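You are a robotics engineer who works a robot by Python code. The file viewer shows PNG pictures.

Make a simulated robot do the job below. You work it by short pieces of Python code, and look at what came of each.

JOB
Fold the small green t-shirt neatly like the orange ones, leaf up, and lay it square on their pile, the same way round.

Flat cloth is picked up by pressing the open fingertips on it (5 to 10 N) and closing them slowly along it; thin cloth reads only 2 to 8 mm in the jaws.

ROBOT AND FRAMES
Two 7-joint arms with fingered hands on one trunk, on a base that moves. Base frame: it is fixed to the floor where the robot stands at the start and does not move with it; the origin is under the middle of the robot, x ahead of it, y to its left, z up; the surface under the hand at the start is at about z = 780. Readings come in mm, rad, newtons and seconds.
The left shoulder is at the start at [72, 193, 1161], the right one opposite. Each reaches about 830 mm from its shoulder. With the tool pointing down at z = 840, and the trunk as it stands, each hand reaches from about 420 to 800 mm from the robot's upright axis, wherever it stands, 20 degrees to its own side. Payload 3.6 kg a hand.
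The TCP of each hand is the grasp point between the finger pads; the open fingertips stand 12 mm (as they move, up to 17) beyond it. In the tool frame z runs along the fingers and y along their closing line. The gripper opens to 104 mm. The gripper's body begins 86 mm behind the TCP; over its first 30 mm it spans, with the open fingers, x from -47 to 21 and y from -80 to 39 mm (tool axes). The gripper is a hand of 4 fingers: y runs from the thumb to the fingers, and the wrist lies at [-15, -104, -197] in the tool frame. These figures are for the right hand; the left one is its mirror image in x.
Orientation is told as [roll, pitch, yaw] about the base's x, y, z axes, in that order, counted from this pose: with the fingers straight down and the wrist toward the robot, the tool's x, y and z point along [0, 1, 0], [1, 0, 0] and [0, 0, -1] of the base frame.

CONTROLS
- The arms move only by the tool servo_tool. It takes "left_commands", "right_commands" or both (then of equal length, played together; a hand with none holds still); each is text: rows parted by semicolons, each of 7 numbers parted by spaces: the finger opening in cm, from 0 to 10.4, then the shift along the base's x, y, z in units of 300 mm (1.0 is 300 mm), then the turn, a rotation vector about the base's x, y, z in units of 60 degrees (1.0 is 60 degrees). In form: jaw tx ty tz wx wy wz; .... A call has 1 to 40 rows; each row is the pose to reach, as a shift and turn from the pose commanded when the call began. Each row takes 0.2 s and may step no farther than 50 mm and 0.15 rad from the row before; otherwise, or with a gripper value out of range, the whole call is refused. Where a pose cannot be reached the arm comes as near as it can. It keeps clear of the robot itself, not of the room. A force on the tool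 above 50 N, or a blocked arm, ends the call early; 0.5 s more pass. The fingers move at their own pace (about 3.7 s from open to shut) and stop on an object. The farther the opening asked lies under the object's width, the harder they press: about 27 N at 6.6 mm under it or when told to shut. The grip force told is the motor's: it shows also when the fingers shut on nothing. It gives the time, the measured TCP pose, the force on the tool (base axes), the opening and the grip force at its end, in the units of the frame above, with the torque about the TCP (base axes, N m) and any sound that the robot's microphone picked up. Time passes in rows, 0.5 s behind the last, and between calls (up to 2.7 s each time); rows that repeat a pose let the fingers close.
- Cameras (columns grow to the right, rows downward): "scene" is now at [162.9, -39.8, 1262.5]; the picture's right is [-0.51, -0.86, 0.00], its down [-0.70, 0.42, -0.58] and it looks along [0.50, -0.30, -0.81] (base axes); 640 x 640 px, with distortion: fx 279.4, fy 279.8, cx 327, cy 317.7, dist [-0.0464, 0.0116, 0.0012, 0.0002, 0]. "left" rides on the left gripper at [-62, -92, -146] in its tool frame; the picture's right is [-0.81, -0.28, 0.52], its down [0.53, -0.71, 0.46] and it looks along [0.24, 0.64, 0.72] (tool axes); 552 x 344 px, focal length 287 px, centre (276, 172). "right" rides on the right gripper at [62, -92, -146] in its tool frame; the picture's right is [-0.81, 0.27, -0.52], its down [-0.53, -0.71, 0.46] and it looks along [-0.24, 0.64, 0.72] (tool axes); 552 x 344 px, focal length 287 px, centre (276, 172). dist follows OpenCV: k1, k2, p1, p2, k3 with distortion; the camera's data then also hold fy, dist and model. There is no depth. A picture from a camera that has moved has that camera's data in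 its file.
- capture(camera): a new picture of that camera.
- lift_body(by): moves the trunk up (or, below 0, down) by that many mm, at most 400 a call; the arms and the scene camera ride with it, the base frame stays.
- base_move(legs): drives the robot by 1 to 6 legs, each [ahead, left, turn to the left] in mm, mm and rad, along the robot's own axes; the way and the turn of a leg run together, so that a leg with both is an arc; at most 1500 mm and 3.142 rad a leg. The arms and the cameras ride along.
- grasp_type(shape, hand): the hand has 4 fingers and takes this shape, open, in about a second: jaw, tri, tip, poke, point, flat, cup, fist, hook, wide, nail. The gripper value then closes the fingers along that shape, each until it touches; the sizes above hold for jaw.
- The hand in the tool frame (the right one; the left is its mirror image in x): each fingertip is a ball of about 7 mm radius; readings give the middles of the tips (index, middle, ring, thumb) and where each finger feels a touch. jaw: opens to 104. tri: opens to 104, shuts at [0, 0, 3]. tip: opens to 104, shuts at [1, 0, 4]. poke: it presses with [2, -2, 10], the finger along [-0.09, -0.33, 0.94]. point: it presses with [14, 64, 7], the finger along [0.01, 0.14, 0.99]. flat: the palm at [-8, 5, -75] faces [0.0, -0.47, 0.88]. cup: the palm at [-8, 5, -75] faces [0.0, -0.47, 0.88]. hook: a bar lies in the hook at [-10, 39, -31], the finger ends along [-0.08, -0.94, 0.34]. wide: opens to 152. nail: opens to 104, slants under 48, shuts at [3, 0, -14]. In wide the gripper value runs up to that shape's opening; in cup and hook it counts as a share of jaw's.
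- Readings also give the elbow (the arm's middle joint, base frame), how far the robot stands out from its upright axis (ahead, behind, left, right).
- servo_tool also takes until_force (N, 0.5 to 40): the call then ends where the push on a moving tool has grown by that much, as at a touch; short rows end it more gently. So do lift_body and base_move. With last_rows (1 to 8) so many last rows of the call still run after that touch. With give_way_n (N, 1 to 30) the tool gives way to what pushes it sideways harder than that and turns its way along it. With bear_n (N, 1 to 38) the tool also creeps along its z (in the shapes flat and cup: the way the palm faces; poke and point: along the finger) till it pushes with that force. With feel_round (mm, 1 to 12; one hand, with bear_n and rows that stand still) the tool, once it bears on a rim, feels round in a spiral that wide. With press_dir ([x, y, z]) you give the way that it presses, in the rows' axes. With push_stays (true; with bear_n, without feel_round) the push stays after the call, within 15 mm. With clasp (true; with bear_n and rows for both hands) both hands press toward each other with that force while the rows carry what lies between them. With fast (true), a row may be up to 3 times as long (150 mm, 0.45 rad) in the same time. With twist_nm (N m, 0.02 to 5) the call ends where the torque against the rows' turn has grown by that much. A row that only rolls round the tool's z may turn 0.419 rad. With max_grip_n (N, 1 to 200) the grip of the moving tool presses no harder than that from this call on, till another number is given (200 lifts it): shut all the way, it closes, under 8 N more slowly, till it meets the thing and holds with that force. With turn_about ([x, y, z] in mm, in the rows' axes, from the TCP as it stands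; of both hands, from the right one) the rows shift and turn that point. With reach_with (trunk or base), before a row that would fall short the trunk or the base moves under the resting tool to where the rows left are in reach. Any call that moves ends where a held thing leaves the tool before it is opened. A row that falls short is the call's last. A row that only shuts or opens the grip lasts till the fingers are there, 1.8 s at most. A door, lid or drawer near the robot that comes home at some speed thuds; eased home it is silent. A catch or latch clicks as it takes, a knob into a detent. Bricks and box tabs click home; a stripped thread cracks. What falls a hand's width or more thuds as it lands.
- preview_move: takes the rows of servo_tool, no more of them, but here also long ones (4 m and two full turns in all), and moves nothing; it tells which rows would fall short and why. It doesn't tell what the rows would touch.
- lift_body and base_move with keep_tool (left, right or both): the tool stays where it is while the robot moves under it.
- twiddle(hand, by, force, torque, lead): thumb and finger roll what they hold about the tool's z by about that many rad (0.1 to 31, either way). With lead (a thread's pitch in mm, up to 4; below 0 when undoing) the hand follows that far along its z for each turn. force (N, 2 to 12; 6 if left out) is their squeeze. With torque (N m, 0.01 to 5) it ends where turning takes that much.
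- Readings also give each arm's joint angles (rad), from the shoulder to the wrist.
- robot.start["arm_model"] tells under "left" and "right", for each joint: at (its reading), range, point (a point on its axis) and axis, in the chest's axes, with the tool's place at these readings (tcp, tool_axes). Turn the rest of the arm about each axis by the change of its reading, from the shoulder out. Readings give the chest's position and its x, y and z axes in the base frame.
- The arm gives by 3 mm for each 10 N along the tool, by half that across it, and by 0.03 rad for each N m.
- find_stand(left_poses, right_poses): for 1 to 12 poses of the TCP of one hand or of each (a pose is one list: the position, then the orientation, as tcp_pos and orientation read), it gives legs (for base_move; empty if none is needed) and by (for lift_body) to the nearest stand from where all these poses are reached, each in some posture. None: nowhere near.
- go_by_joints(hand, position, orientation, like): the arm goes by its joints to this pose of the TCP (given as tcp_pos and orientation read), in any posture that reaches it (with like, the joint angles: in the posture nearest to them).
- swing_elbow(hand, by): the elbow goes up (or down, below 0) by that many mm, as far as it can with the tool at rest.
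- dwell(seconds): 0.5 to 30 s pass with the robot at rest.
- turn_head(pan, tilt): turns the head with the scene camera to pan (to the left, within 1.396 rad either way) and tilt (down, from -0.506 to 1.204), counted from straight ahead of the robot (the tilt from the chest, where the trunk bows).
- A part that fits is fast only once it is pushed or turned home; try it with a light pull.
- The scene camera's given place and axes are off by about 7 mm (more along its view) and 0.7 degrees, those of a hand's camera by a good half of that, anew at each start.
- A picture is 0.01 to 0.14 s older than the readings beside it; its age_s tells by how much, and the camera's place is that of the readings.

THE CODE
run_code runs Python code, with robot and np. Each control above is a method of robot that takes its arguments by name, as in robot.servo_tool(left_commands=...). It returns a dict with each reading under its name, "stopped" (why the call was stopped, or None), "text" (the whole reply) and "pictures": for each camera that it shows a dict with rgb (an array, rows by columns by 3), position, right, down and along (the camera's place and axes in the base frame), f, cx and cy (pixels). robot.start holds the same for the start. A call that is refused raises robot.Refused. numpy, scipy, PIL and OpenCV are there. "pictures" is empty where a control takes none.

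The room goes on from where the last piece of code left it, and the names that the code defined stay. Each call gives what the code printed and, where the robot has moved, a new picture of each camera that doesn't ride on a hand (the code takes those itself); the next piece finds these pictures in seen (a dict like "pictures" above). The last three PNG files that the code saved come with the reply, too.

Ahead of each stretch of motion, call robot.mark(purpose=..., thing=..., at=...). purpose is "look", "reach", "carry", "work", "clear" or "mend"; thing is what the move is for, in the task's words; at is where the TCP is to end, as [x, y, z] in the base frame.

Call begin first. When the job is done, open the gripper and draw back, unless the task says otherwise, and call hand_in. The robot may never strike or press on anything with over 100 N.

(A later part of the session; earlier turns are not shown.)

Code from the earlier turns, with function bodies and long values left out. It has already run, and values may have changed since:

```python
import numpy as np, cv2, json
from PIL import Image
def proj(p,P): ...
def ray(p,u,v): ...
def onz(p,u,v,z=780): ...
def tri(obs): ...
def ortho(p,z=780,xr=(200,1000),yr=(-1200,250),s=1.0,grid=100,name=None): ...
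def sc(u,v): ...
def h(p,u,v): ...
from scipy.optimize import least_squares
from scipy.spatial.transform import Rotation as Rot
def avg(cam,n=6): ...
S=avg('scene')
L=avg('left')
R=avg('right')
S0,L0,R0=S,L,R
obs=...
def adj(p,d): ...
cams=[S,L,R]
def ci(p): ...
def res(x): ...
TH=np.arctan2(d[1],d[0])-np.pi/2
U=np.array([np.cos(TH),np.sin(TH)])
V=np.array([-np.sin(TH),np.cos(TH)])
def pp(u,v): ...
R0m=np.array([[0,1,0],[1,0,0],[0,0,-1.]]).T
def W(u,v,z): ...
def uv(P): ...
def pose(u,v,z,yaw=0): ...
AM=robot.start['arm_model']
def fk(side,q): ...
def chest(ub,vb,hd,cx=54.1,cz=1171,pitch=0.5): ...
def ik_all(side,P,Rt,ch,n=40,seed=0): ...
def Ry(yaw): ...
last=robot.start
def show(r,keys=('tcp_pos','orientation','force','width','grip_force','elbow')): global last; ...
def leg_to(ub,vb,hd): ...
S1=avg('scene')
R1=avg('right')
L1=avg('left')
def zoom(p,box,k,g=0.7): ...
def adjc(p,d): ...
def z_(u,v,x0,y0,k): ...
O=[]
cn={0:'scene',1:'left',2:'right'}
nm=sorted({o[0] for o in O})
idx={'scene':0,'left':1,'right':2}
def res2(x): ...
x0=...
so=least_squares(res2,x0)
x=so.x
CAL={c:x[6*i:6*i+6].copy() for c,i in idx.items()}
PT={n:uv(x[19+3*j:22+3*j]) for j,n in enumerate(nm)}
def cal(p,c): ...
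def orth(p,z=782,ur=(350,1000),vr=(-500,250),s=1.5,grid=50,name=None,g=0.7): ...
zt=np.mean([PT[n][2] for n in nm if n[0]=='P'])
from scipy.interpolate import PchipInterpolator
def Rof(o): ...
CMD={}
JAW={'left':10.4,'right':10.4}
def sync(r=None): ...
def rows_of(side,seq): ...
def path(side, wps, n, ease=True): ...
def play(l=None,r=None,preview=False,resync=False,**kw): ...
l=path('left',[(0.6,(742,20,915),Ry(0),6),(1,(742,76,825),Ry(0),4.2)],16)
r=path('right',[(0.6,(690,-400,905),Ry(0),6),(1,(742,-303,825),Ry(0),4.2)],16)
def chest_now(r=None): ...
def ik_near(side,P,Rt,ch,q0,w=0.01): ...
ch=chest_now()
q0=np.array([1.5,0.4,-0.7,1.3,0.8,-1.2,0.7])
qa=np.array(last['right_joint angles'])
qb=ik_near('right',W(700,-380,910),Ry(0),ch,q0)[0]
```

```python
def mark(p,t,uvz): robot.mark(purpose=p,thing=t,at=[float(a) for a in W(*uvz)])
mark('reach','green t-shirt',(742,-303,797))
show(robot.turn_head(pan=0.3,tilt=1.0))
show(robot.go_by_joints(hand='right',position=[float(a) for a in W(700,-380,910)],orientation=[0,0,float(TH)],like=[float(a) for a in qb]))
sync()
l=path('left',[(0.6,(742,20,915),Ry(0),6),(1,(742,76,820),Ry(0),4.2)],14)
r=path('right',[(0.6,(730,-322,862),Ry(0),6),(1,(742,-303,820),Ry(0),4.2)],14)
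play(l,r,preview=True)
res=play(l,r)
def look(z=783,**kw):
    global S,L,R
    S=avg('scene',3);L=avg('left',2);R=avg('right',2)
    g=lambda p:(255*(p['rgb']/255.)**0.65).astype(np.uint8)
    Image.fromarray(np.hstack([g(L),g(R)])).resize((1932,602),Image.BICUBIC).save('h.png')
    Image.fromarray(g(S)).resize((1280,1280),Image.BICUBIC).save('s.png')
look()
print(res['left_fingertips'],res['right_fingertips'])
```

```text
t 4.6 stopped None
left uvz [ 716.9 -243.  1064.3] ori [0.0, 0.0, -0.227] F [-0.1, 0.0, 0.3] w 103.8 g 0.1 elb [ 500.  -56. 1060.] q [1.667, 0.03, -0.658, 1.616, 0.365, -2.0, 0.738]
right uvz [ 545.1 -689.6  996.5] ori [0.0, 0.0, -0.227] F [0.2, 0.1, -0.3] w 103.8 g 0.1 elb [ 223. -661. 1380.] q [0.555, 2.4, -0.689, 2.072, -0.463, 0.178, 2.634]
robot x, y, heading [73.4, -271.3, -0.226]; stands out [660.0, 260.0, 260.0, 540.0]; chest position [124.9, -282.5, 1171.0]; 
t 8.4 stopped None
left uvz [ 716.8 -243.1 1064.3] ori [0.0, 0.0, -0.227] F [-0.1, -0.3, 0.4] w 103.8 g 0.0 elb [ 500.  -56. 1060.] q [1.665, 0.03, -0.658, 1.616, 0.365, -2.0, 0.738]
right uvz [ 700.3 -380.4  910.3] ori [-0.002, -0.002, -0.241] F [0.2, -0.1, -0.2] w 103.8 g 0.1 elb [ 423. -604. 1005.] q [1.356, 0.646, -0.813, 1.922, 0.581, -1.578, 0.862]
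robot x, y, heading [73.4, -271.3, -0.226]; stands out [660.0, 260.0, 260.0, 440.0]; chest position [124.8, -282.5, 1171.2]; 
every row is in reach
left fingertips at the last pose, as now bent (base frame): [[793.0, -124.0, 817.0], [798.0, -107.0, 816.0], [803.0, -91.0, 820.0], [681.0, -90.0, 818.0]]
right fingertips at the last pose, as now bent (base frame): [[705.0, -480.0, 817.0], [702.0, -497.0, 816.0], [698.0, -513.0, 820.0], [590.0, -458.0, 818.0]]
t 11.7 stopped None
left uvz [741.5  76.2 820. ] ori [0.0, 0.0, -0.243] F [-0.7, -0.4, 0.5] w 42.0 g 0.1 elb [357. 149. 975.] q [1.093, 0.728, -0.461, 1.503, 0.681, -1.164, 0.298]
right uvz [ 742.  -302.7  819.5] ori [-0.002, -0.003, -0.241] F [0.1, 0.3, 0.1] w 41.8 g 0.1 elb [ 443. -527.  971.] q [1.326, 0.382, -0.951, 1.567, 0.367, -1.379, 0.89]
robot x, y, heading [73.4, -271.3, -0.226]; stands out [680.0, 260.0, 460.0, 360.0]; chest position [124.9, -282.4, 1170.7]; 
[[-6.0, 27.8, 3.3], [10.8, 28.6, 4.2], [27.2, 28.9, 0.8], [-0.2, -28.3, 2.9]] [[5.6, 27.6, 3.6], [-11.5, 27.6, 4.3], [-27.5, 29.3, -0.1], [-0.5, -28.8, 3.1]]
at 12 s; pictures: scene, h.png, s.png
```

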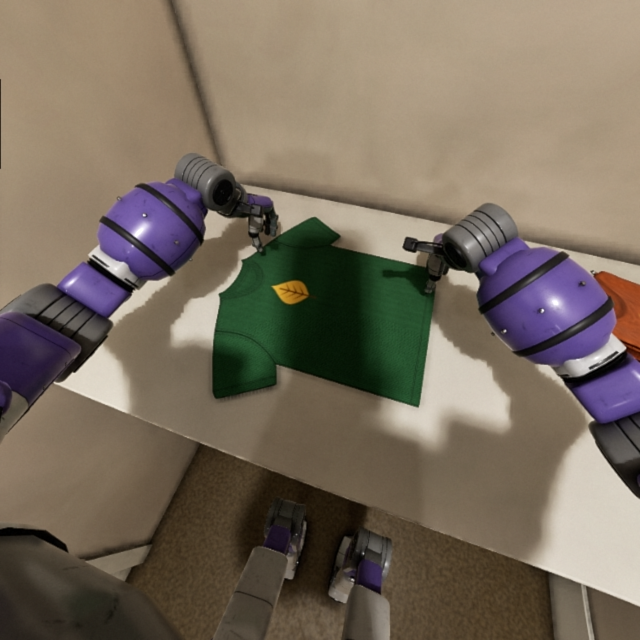

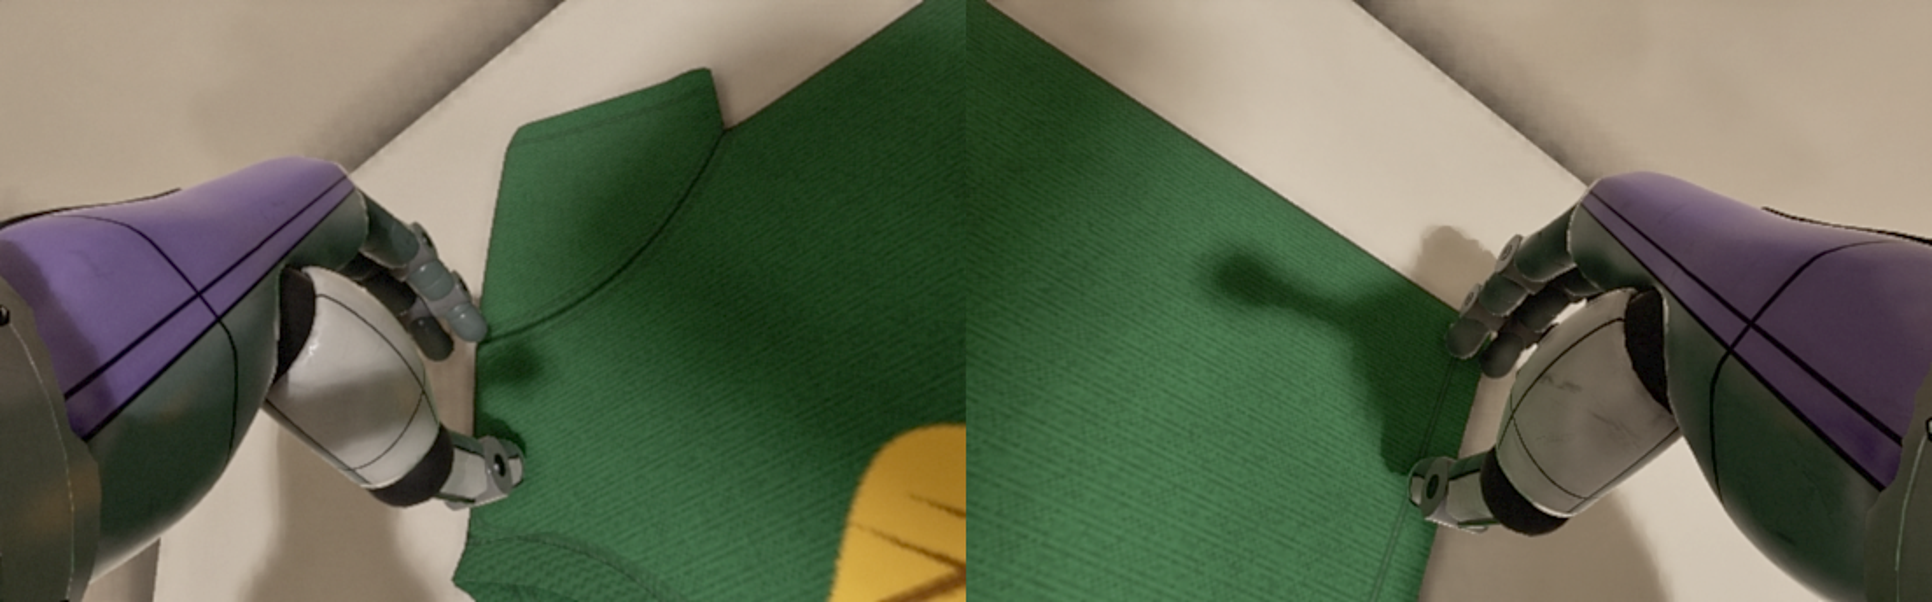

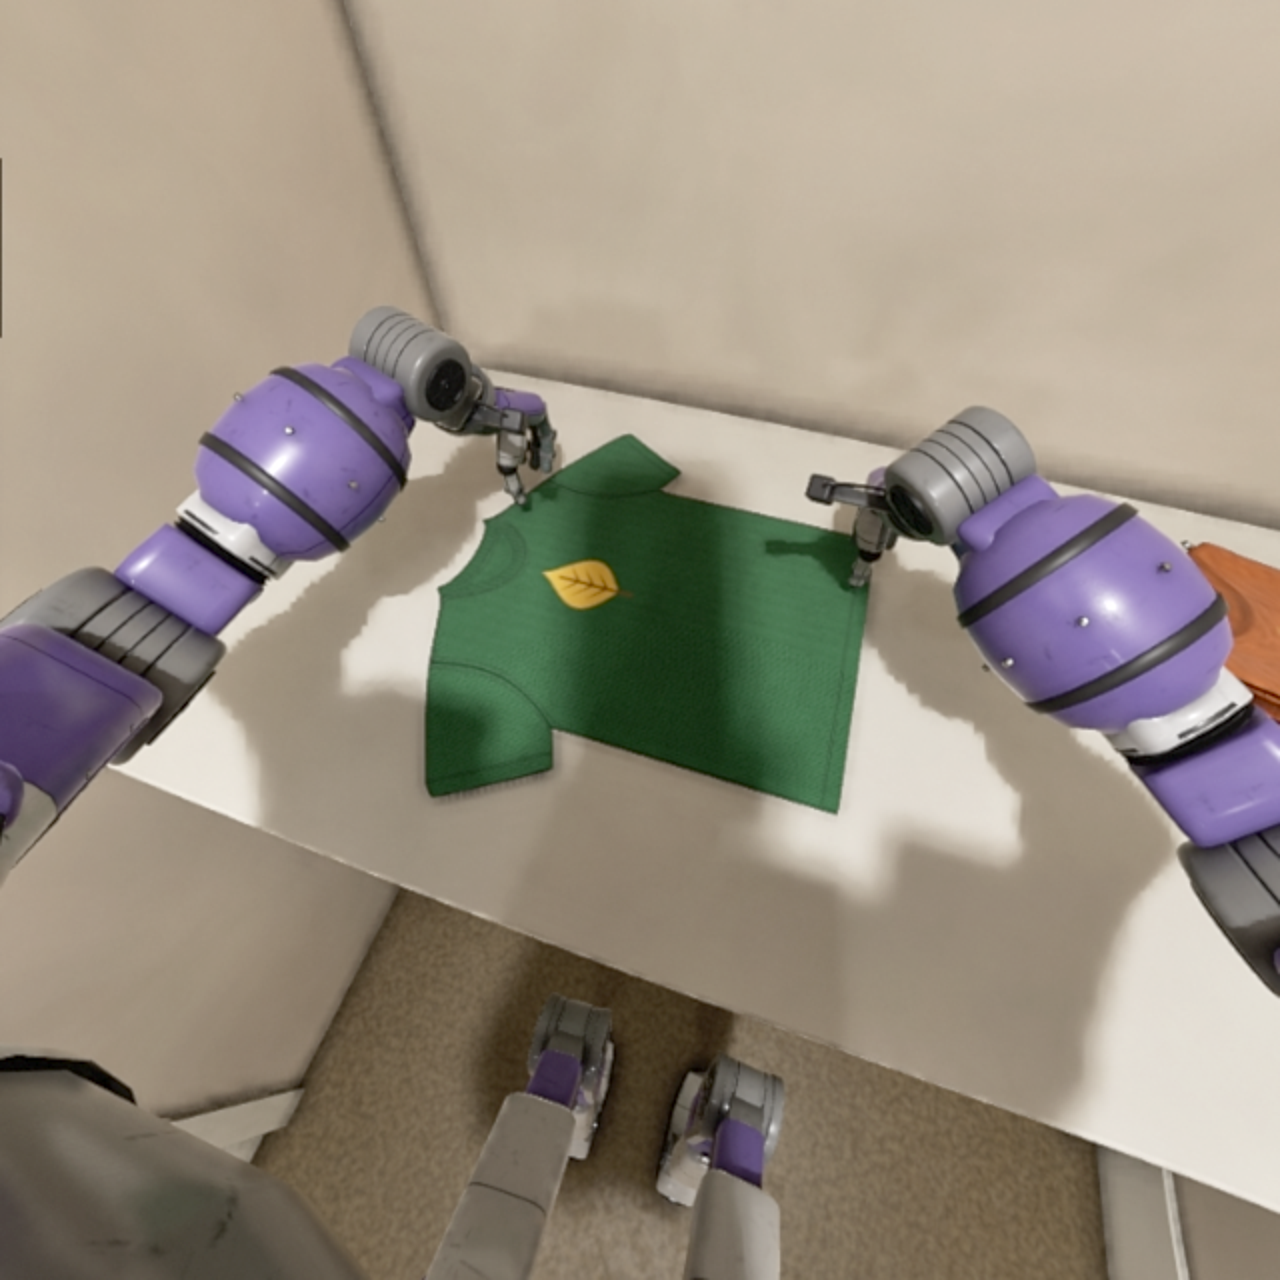

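```python
def tips(side,r=None):
    r=r or last; return np.array([uv(np.array(r[side+'_tcp_pos'])+Rof(r[side+'_orientation'])@t) for t in r[side+'_fingertips']])
def orth_t(p,z,ur,vr,s,pts=()):
    im=orth(p,z,ur,vr,s)
    for t in pts: cv2.circle(im,(int((vr[1]-t[1])*s),int((ur[1]-t[0])*s)),int(7*s),(255,0,0),1)
    return im
a=orth_t(cal(L,'left'),783,(620,930),(-120,170),3,tips('left')); b=orth_t(cal(R,'right'),783,(620,930),(-400,-110),3,tips('right'))
Image.fromarray(np.hstack([a,b])).save('a.png')
orth(cal(S,'scene'),783,name='b.png')
```

```text
at 12 s; pictures: a.png, b.png
```

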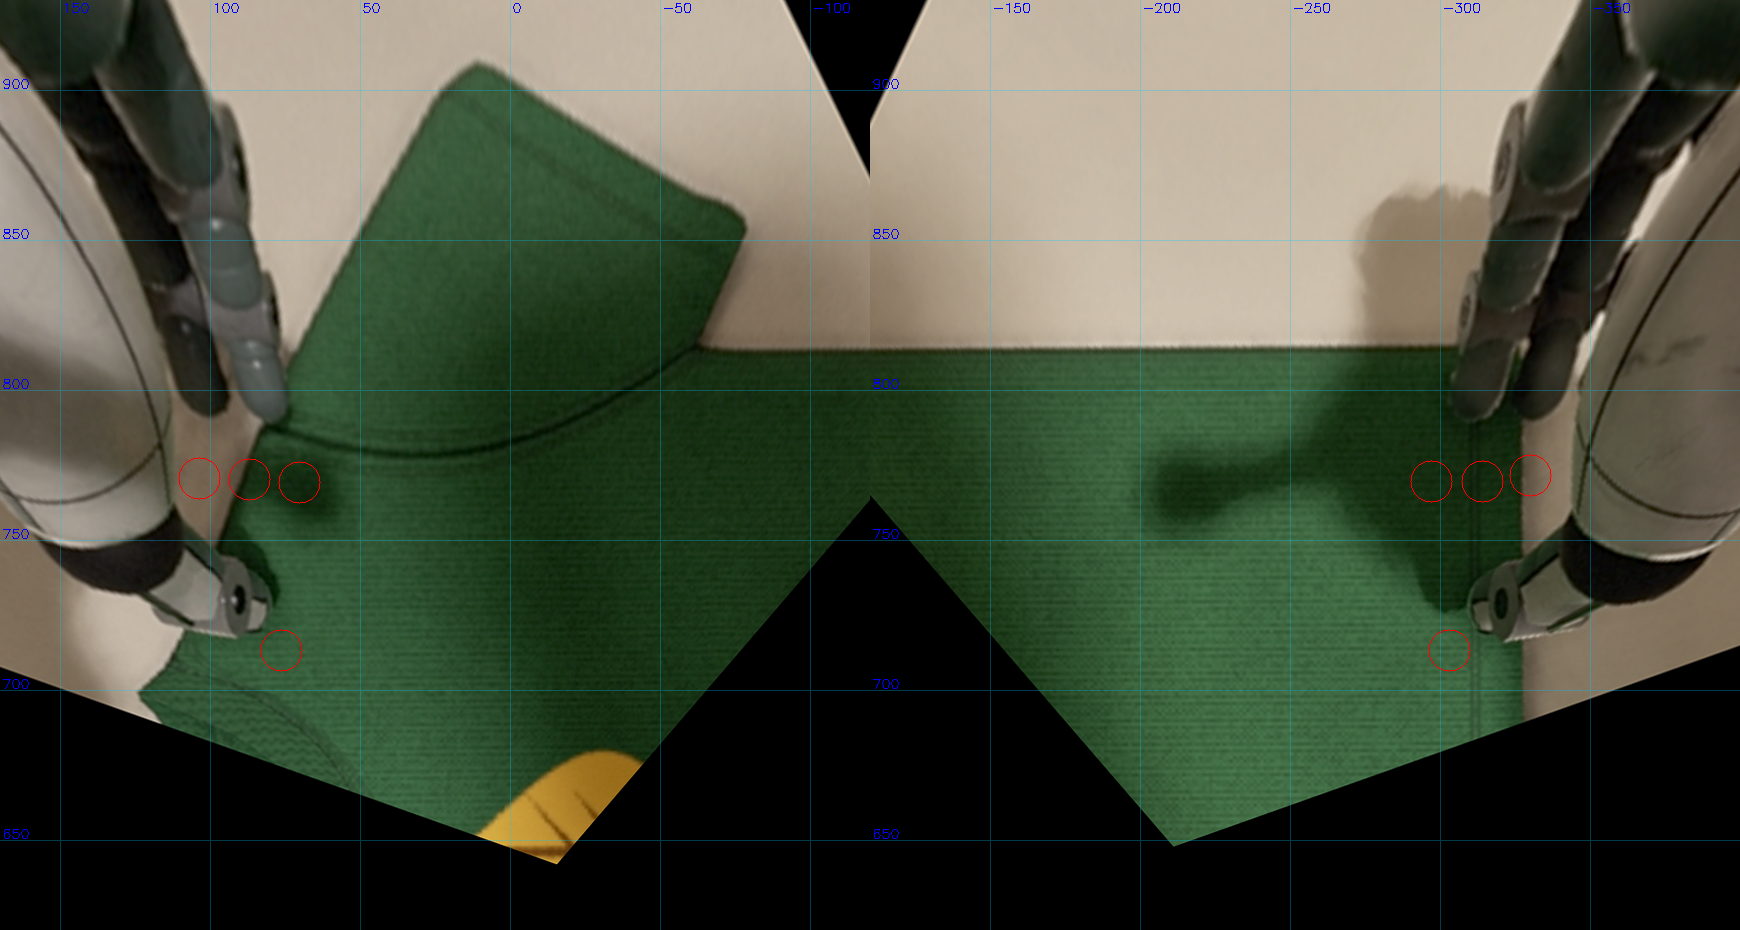

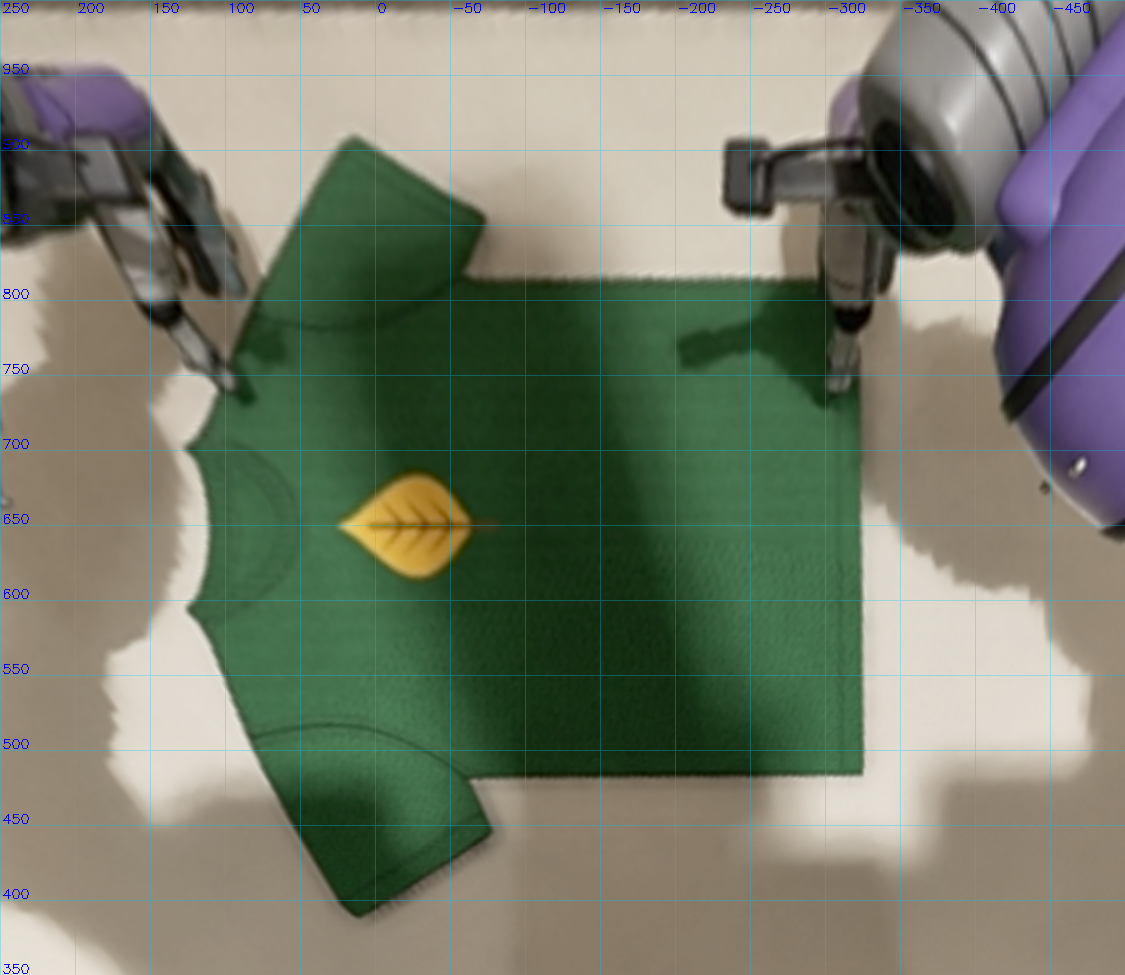

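```python
mark('reach','green t-shirt',(740,73,794))
l=path('left',[(0.5,(740,73,803),Ry(0),4.2),(1,(740,73,786),Ry(0),4.2)],7,ease=False)
r=path('right',[(0.5,(740,-303,803),Ry(0),4.2),(1,(740,-303,786),Ry(0),4.2)],7,ease=False)
res=play(l,r,until_force=3,resync=True); print(res['text'][:200])
def hold(side,js): return [(CMD[side][0],CMD[side][1],float(j)) for j in js]
js=[4.2]*4+list(np.linspace(4.2,0,12)[1:])+[0,0]
res=play(hold('left',js),hold('right',js),bear_n=7,resync=True)
print(res['text'])
look()
```

```text
t 13.7 stopped stopped in row 7 (right hand): the force on the tool changed by as much as was asked; the commanded pose now lies on the row's line, as far along as the tool got
left uvz [740.  73. 794.] ori [0.0, 0.0, -0.243] F [-0.2, -0.2, 1.4] w 41.8 g 0.1 elb [353. 143. 966.] q [1.058, 0.705, -0.471, 1.466, 0.653, -1.103, 0.297]
right uvz [ 739.8 -302.3  794. ] ori [-0.002, -0.003, -0.243] F [0.3, 0.2, 0.9] w 42.0 g 0.1 elb [ 437. -526.  965.] q [1.3, 0.38, -0.983, 1.531, 0.34, -1.316, 0.913]
robot x, y, heading [73.4, -271.3, -0.226]; stands out [670.0, 260.0, 460.0, 360.0]; chest position [124.5, -282.5, 1170.8]; 
time_s: 13.7
left_tcp_pos: [735.9, -106.8, 794.0]
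left_orientation: [0.0, 0.0, -0.243]
left_force: [-0.2, -0.2, 1.4]
left_wrist_torque: [0.05, -0.01, 0.03]
left_width: 41.8
left_grip_force: 0.1
left_s
t 20.2 stopped None
left uvz [740.   72.5 792.6] ori [-0.002, -0.007, -0.244] F [-0.7, -1.7, 6.4] w 7.2 g 27.5 elb [352. 143. 965.] q [1.052, 0.703, -0.469, 1.464, 0.651, -1.091, 0.295]
right uvz [ 739.8 -300.9  792.5] ori [0.007, -0.005, -0.241] F [-0.1, 2.7, 7.0] w 2.3 g 27.5 elb [ 436. -526.  964.] q [1.295, 0.377, -0.977, 1.524, 0.34, -1.306, 0.911]
robot x, y, heading [73.4, -271.3, -0.226]; stands out [660.0, 260.0, 460.0, 360.0]; chest position [123.7, -282.2, 1170.9]; 
time_s: 20.2
left_tcp_pos: [735.8, -107.3, 792.6]
left_orientation: [-0.002, -0.007, -0.244]
left_force: [-0.7, -1.7, 6.4]
left_mean force: [-0.32, -0.51, 6.55]
left_wrist_torque: [-0.04, -0.08, -0.02]
left_width: 7.2
left_grip_force: 27.5
left_shape: jaw
left_fingertips: [[-1.0, 12.3, 2.3], [11.3, 8.4, 2.1], [27.2, 6.3, -0.7], [0.1, -1.6, 0.1]]
left_joint angles: [1.052, 0.703, -0.469, 1.464, 0.651, -1.091, 0.295]
left_elbow: [376.0, 54.0, 965.0]
right_tcp_pos: [645.9, -469.7, 792.5]
right_orientation: [0.007, -0.005, -0.241]
right_force: [-0.1, 2.7, 7.0]
right_mean force: [0.3, -0.11, 6.55]
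right_wrist_torque: [0.07, -0.08, 0.01]
right_width: 2.3
right_grip_force: 27.5
right_shape: jaw
right_fingertips: [[9.7, 9.1, 4.3], [-11.7, 5.9, 1.6], [-27.4, 4.5, 0.7], [0.6, 3.5, -1.3]]
right_joint angles: [1.295, 0.377, -0.977, 1.524, 0.34, -1.306, 0.911]
right_elbow: [297.0, -615.0, 964.0]
left joints allow a turn about the tool's z of: [1.222, -2.094]
right joints allow a turn about the tool's z of: [1.571, -1.745]
trunk travel left (down, up): [-395.0, 142.0]
robot x, y, heading: [73.4, -271.3, -0.226]
stands out: [660.0, 260.0, 460.0, 360.0]
chest position: [123.7, -282.2, 1170.9]
chest axes: [[0.8555, -0.1972, -0.4788], [0.2247, 0.9744, 0.0001], [0.4666, -0.1076, 0.8779]]
head pan, tilt: [0.3, 0.998]
at 22 s; pictures: scene, h.png, s.png
```

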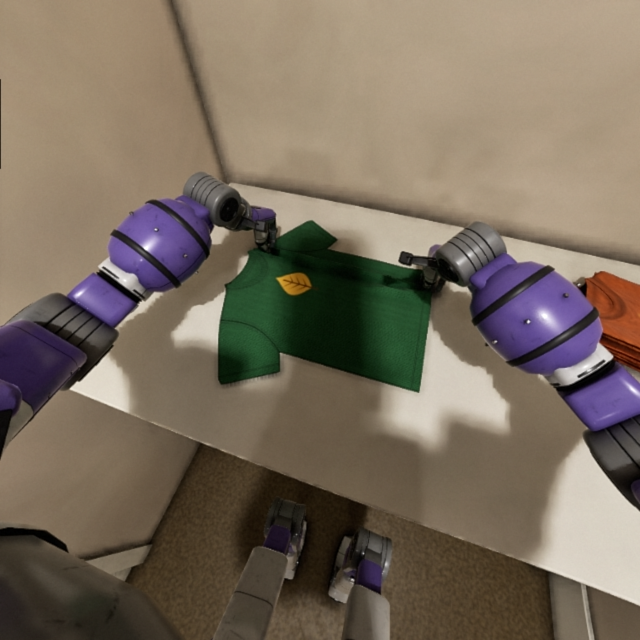

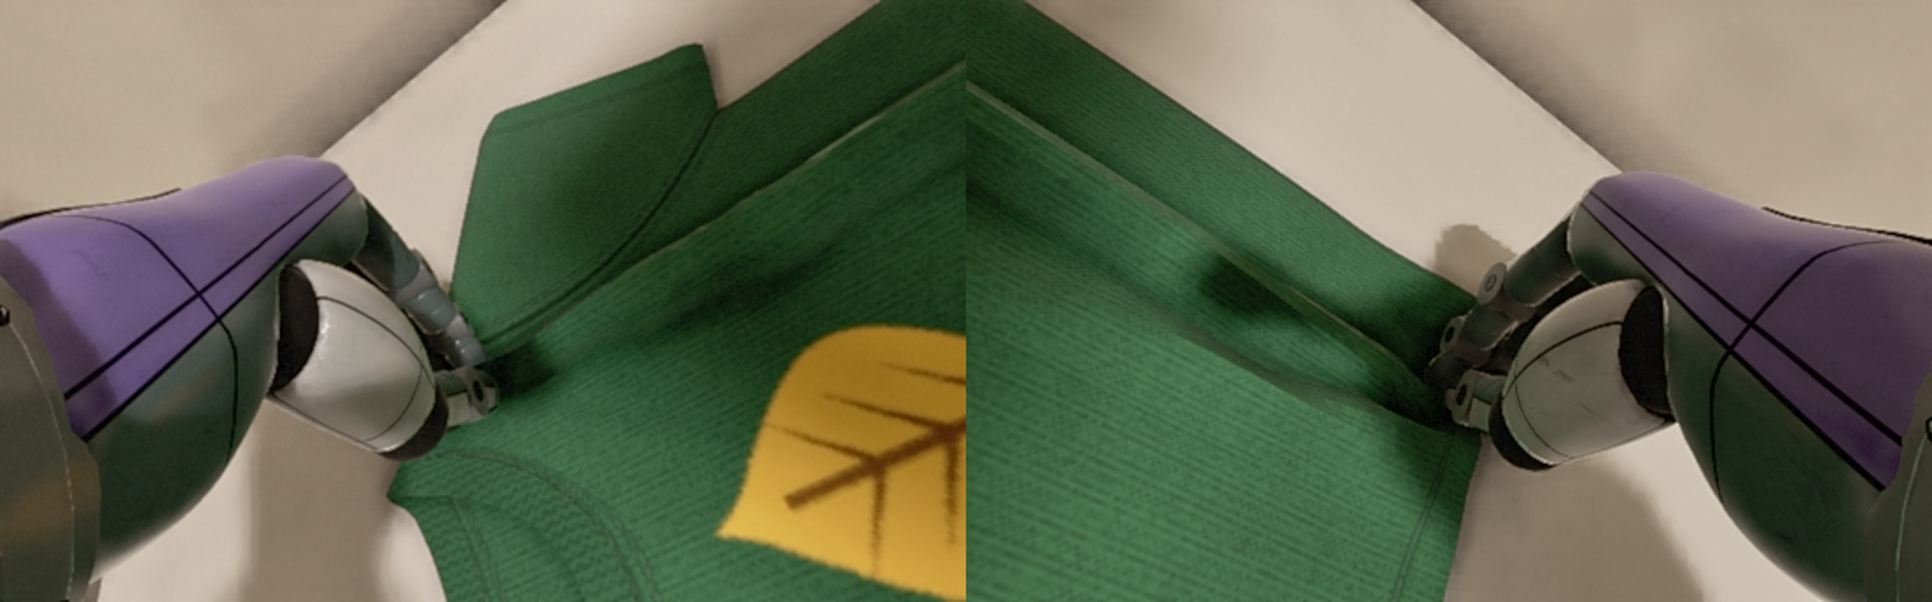

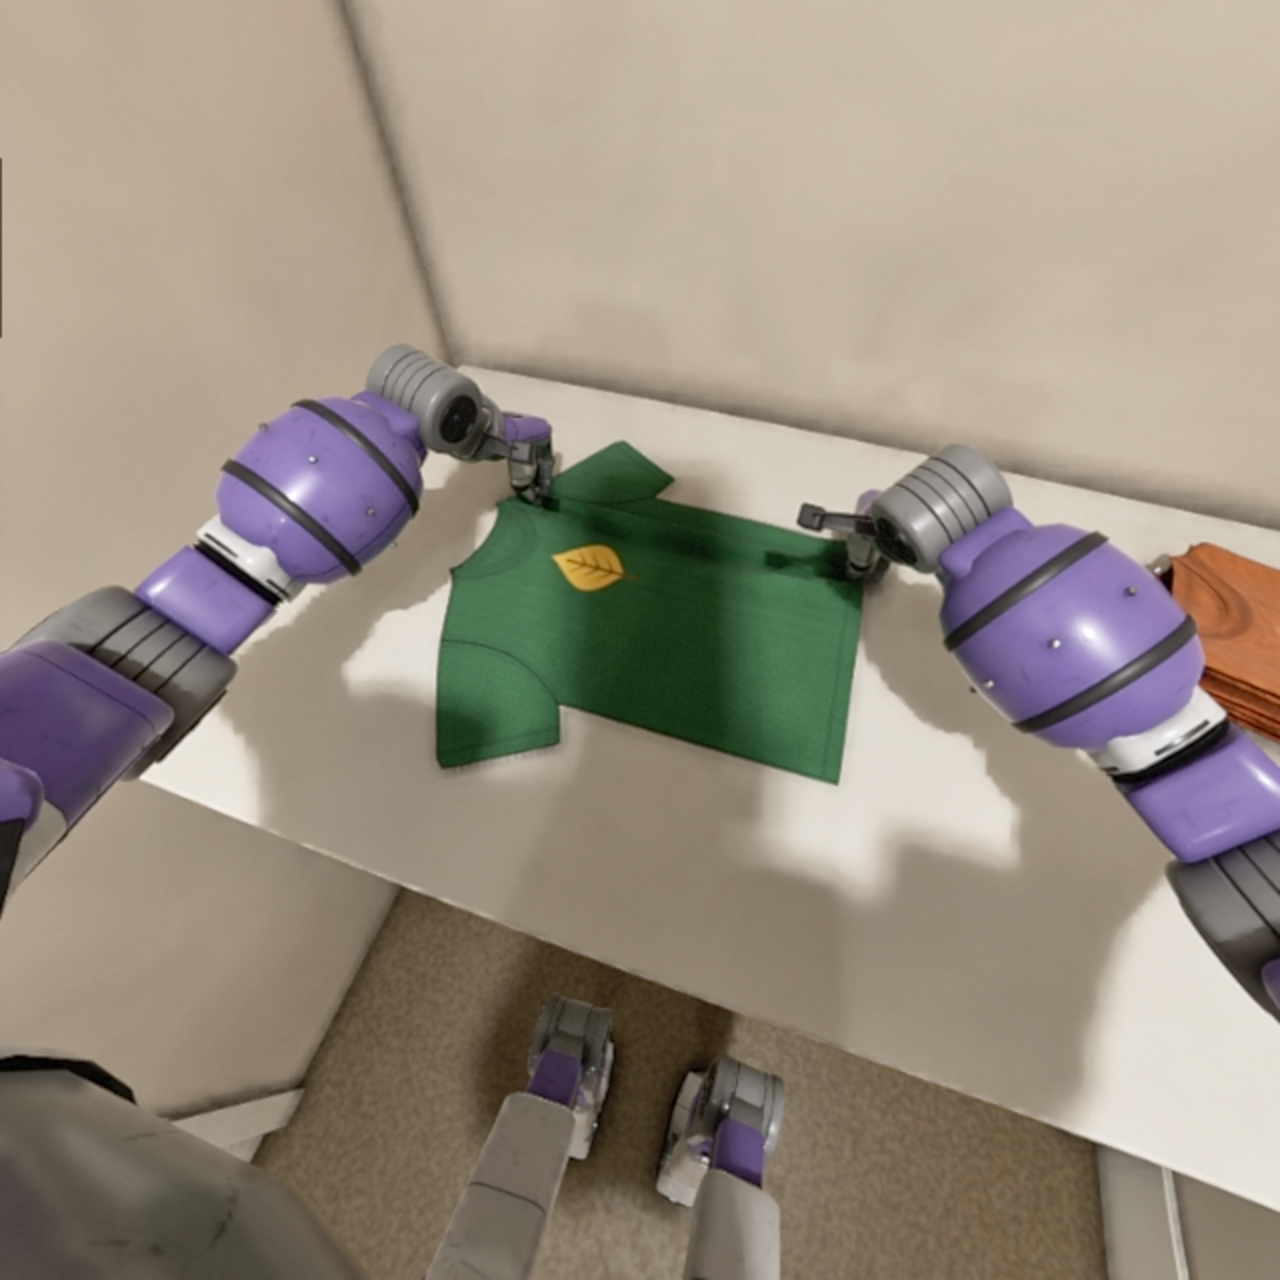

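```python
orth(cal(S,'scene'),783,name='b.png')
mark('work','green t-shirt',(620,75,970))
l=path('left',[(0.2,(732,74,822),Ry(0),0),(1,(620,75,970),Ry(0),0)],13)
r=path('right',[(0.2,(732,-303,822),Ry(0),0),(1,(620,-304,970),Ry(0),0)],13)
play(l,r,preview=True)
res=play(l,r)
look()
```

```text
every row is in reach
left fingertips at the last pose, as now bent (base frame): [[631.0, -80.0, 963.0], [631.0, -67.0, 963.0], [632.0, -50.0, 966.0], [618.0, -76.0, 966.0]]
right fingertips at the last pose, as now bent (base frame): [[539.0, -440.0, 961.0], [535.0, -459.0, 961.0], [525.0, -473.0, 964.0], [532.0, -447.0, 966.0]]
t 25.3 stopped None
left uvz [619.   75.8 965.9] ori [-0.002, 0.007, -0.244] F [-0.5, -1.1, -0.4] w 5.5 g 27.7 elb [ 293.  221. 1033.] q [0.946, 1.065, -0.173, 2.126, 0.958, -1.529, 0.548]
right uvz [ 619.5 -305.5  965.1] ori [0.0, 0.005, -0.243] F [0.0, 0.6, -0.3] w 0.9 g 26.9 elb [ 458. -565. 1019.] q [1.484, 0.511, -0.913, 2.189, 0.62, -1.934, 1.134]
robot x, y, heading [73.4, -271.3, -0.226]; stands out [540.0, 260.0, 540.0, 400.0]; chest position [124.8, -282.4, 1171.0];
at 26 s; pictures: scene, b.png, h.png, s.png
```

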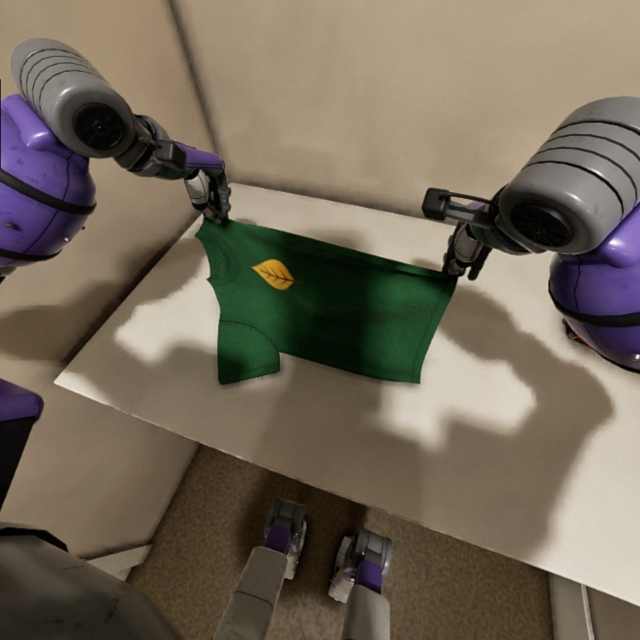

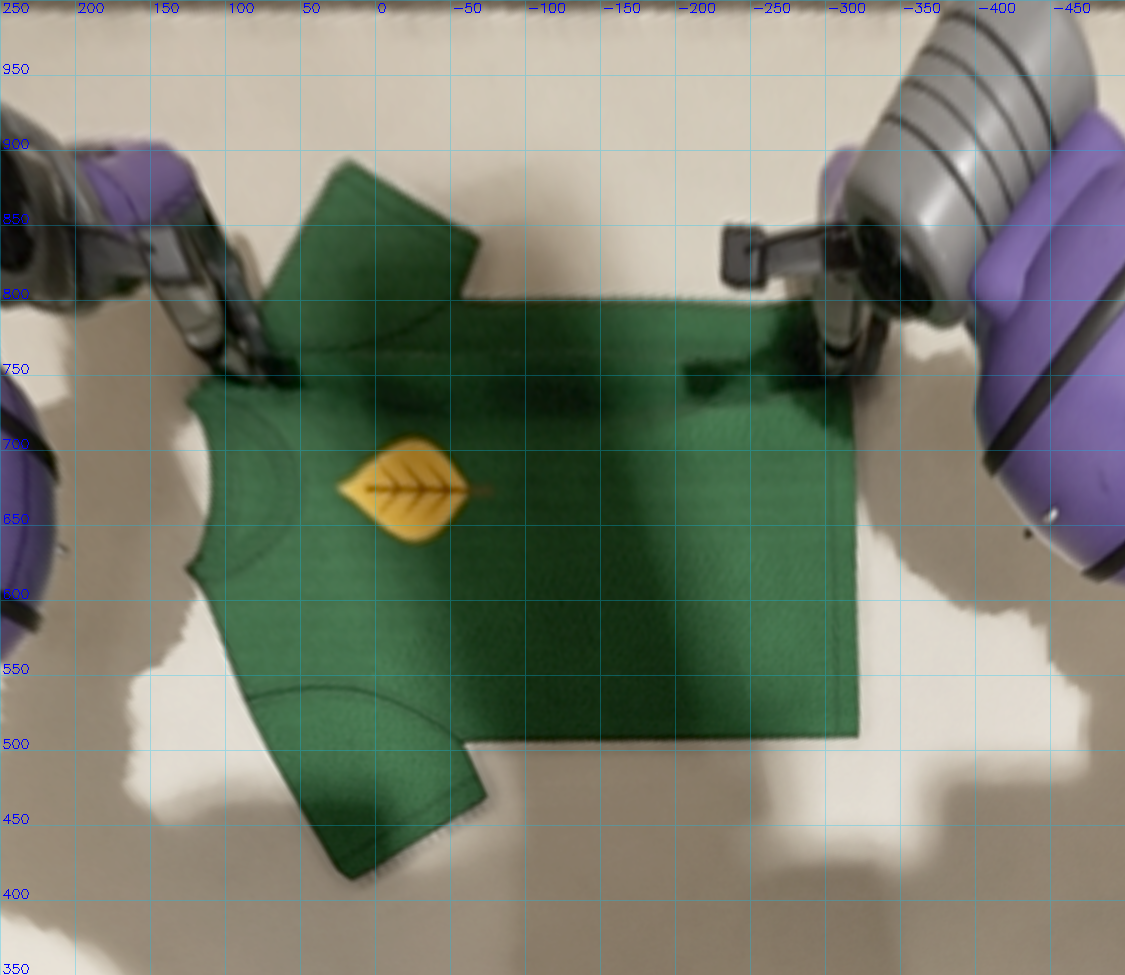

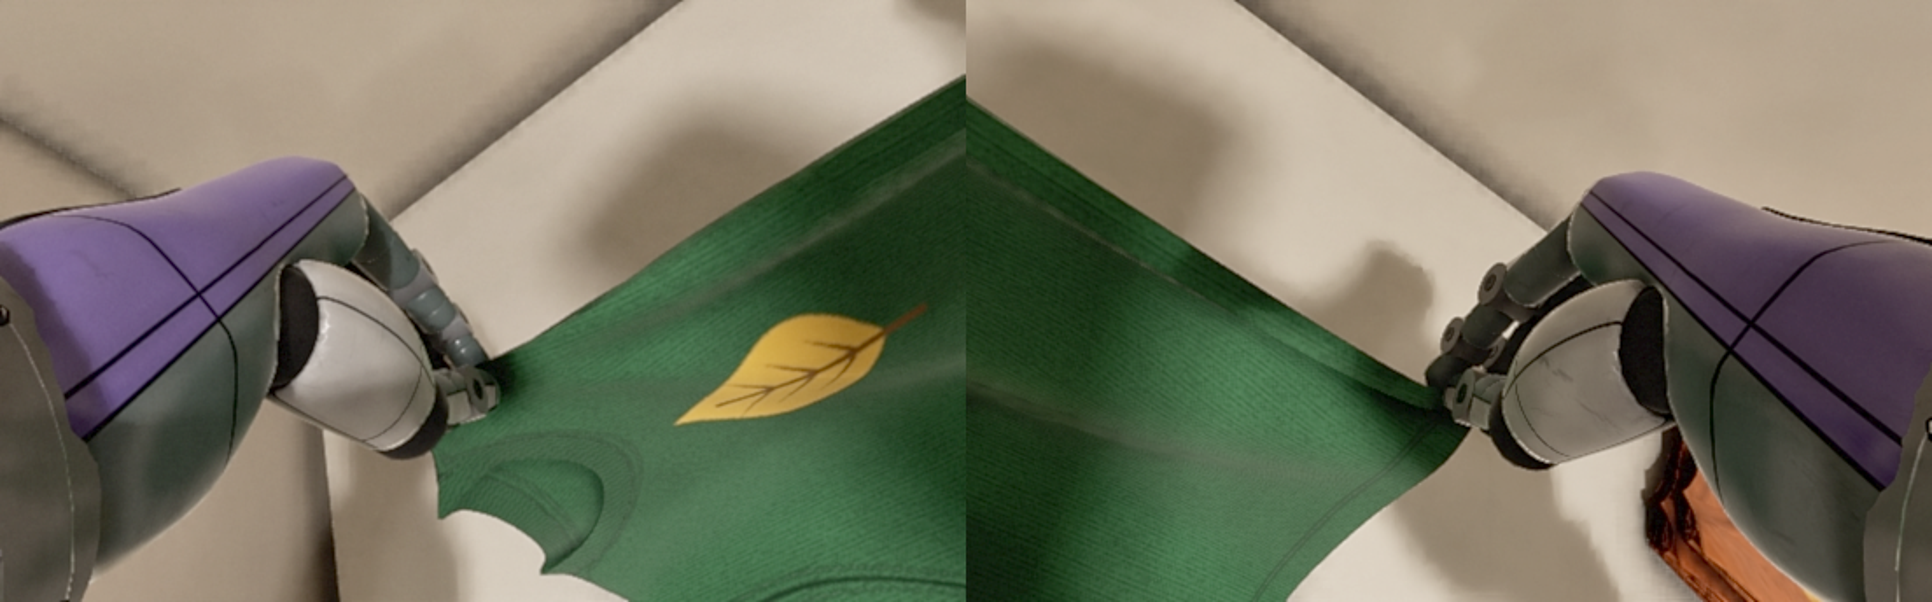

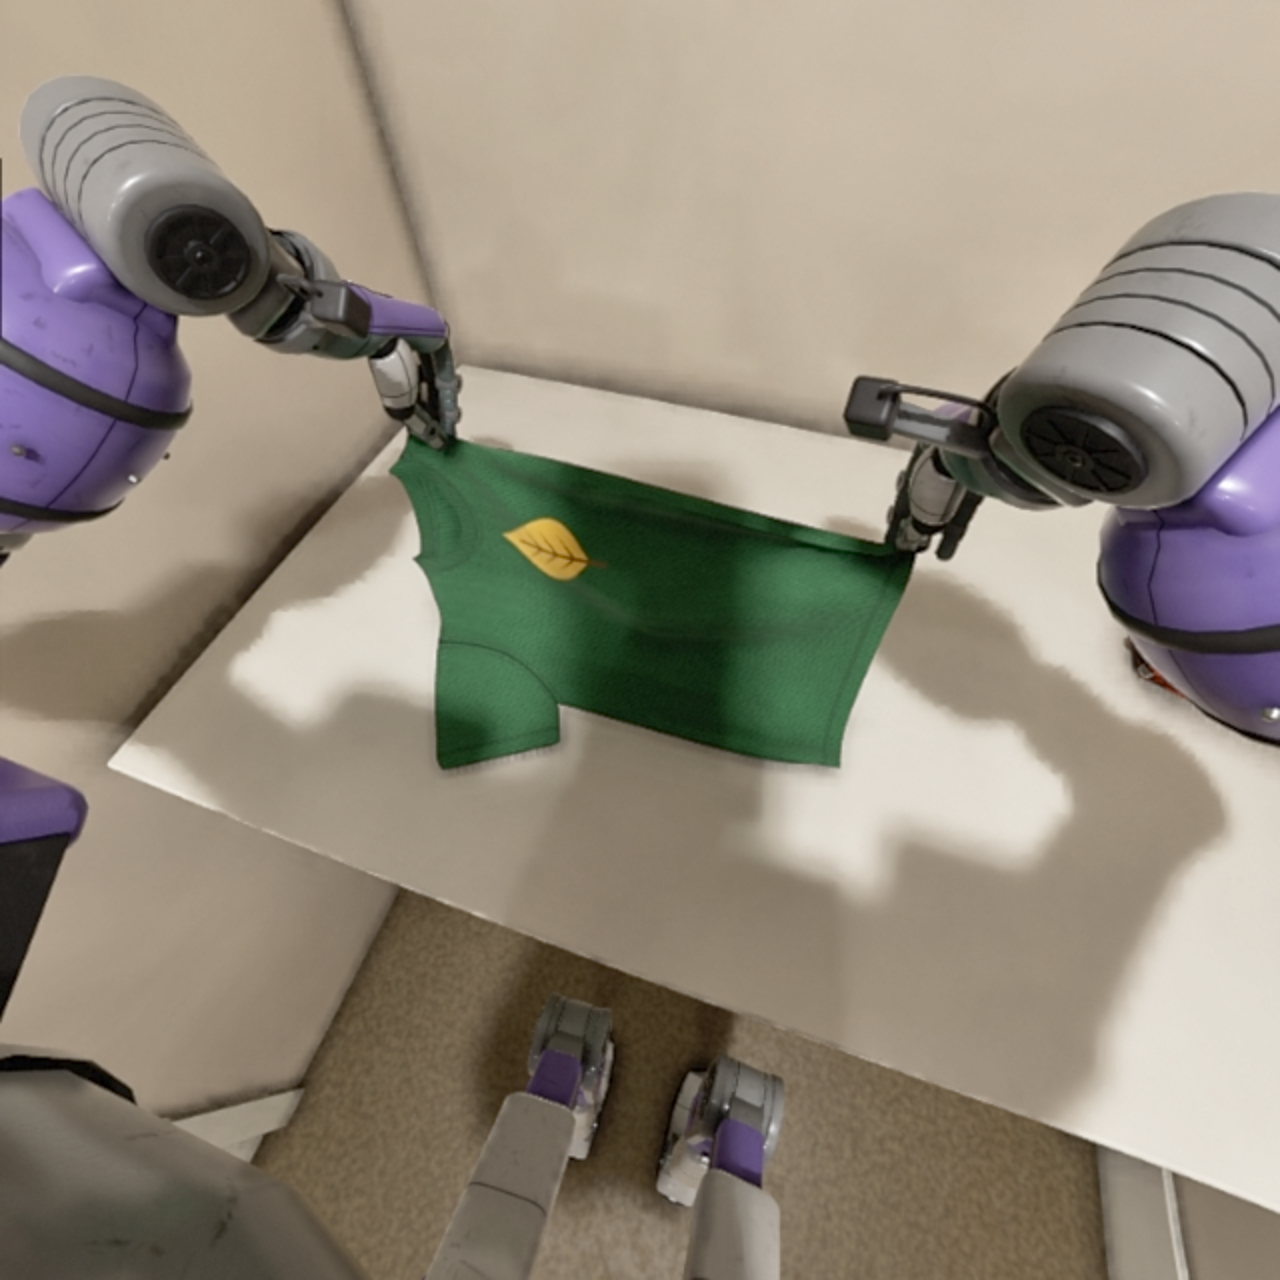

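```python
sync()
wp=[(0.13,640,940),(0.42,695,884),(0.72,755,835),(1,808,803)]
mark('work','green t-shirt',(808,75,803))
l=path('left',[(f,(u,75.5,z),Ry(0),0) for f,u,z in wp],17)
r=path('right',[(f,(u,-305,z),Ry(0),0) for f,u,z in wp],17)
play(l,r,preview=True)
res=play(l,r)
look(); orth(cal(S,'scene'),785,name='b.png')
```

```text
every row is in reach
left fingertips at the last pose, as now bent (base frame): [[814.0, -126.0, 799.0], [814.0, -111.0, 801.0], [815.0, -96.0, 803.0], [801.0, -121.0, 803.0]]
right fingertips at the last pose, as now bent (base frame): [[722.0, -485.0, 799.0], [718.0, -504.0, 798.0], [708.0, -517.0, 802.0], [715.0, -491.0, 804.0]]
t 30.2 stopped None
left uvz [808.2  75.4 803.2] ori [0.0, 0.0, -0.244] F [-0.5, -0.2, 0.0] w 5.5 g 27.1 elb [415. 103. 988.] q [1.299, 0.548, -0.506, 1.086, 0.66, -1.047, 0.124]
right uvz [ 808.5 -304.9  803.5] ori [-0.005, -0.002, -0.241] F [0.0, 0.4, -0.1] w 0.9 g 27.2 elb [ 474. -496. 1004.] q [1.487, 0.284, -1.054, 1.171, 0.468, -1.154, 0.822]
robot x, y, heading [73.4, -271.3, -0.226]; stands out [730.0, 260.0, 420.0, 340.0]; chest position [124.9, -282.5, 1170.4];
at 30 s; pictures: scene, h.png, s.png, b.png
```

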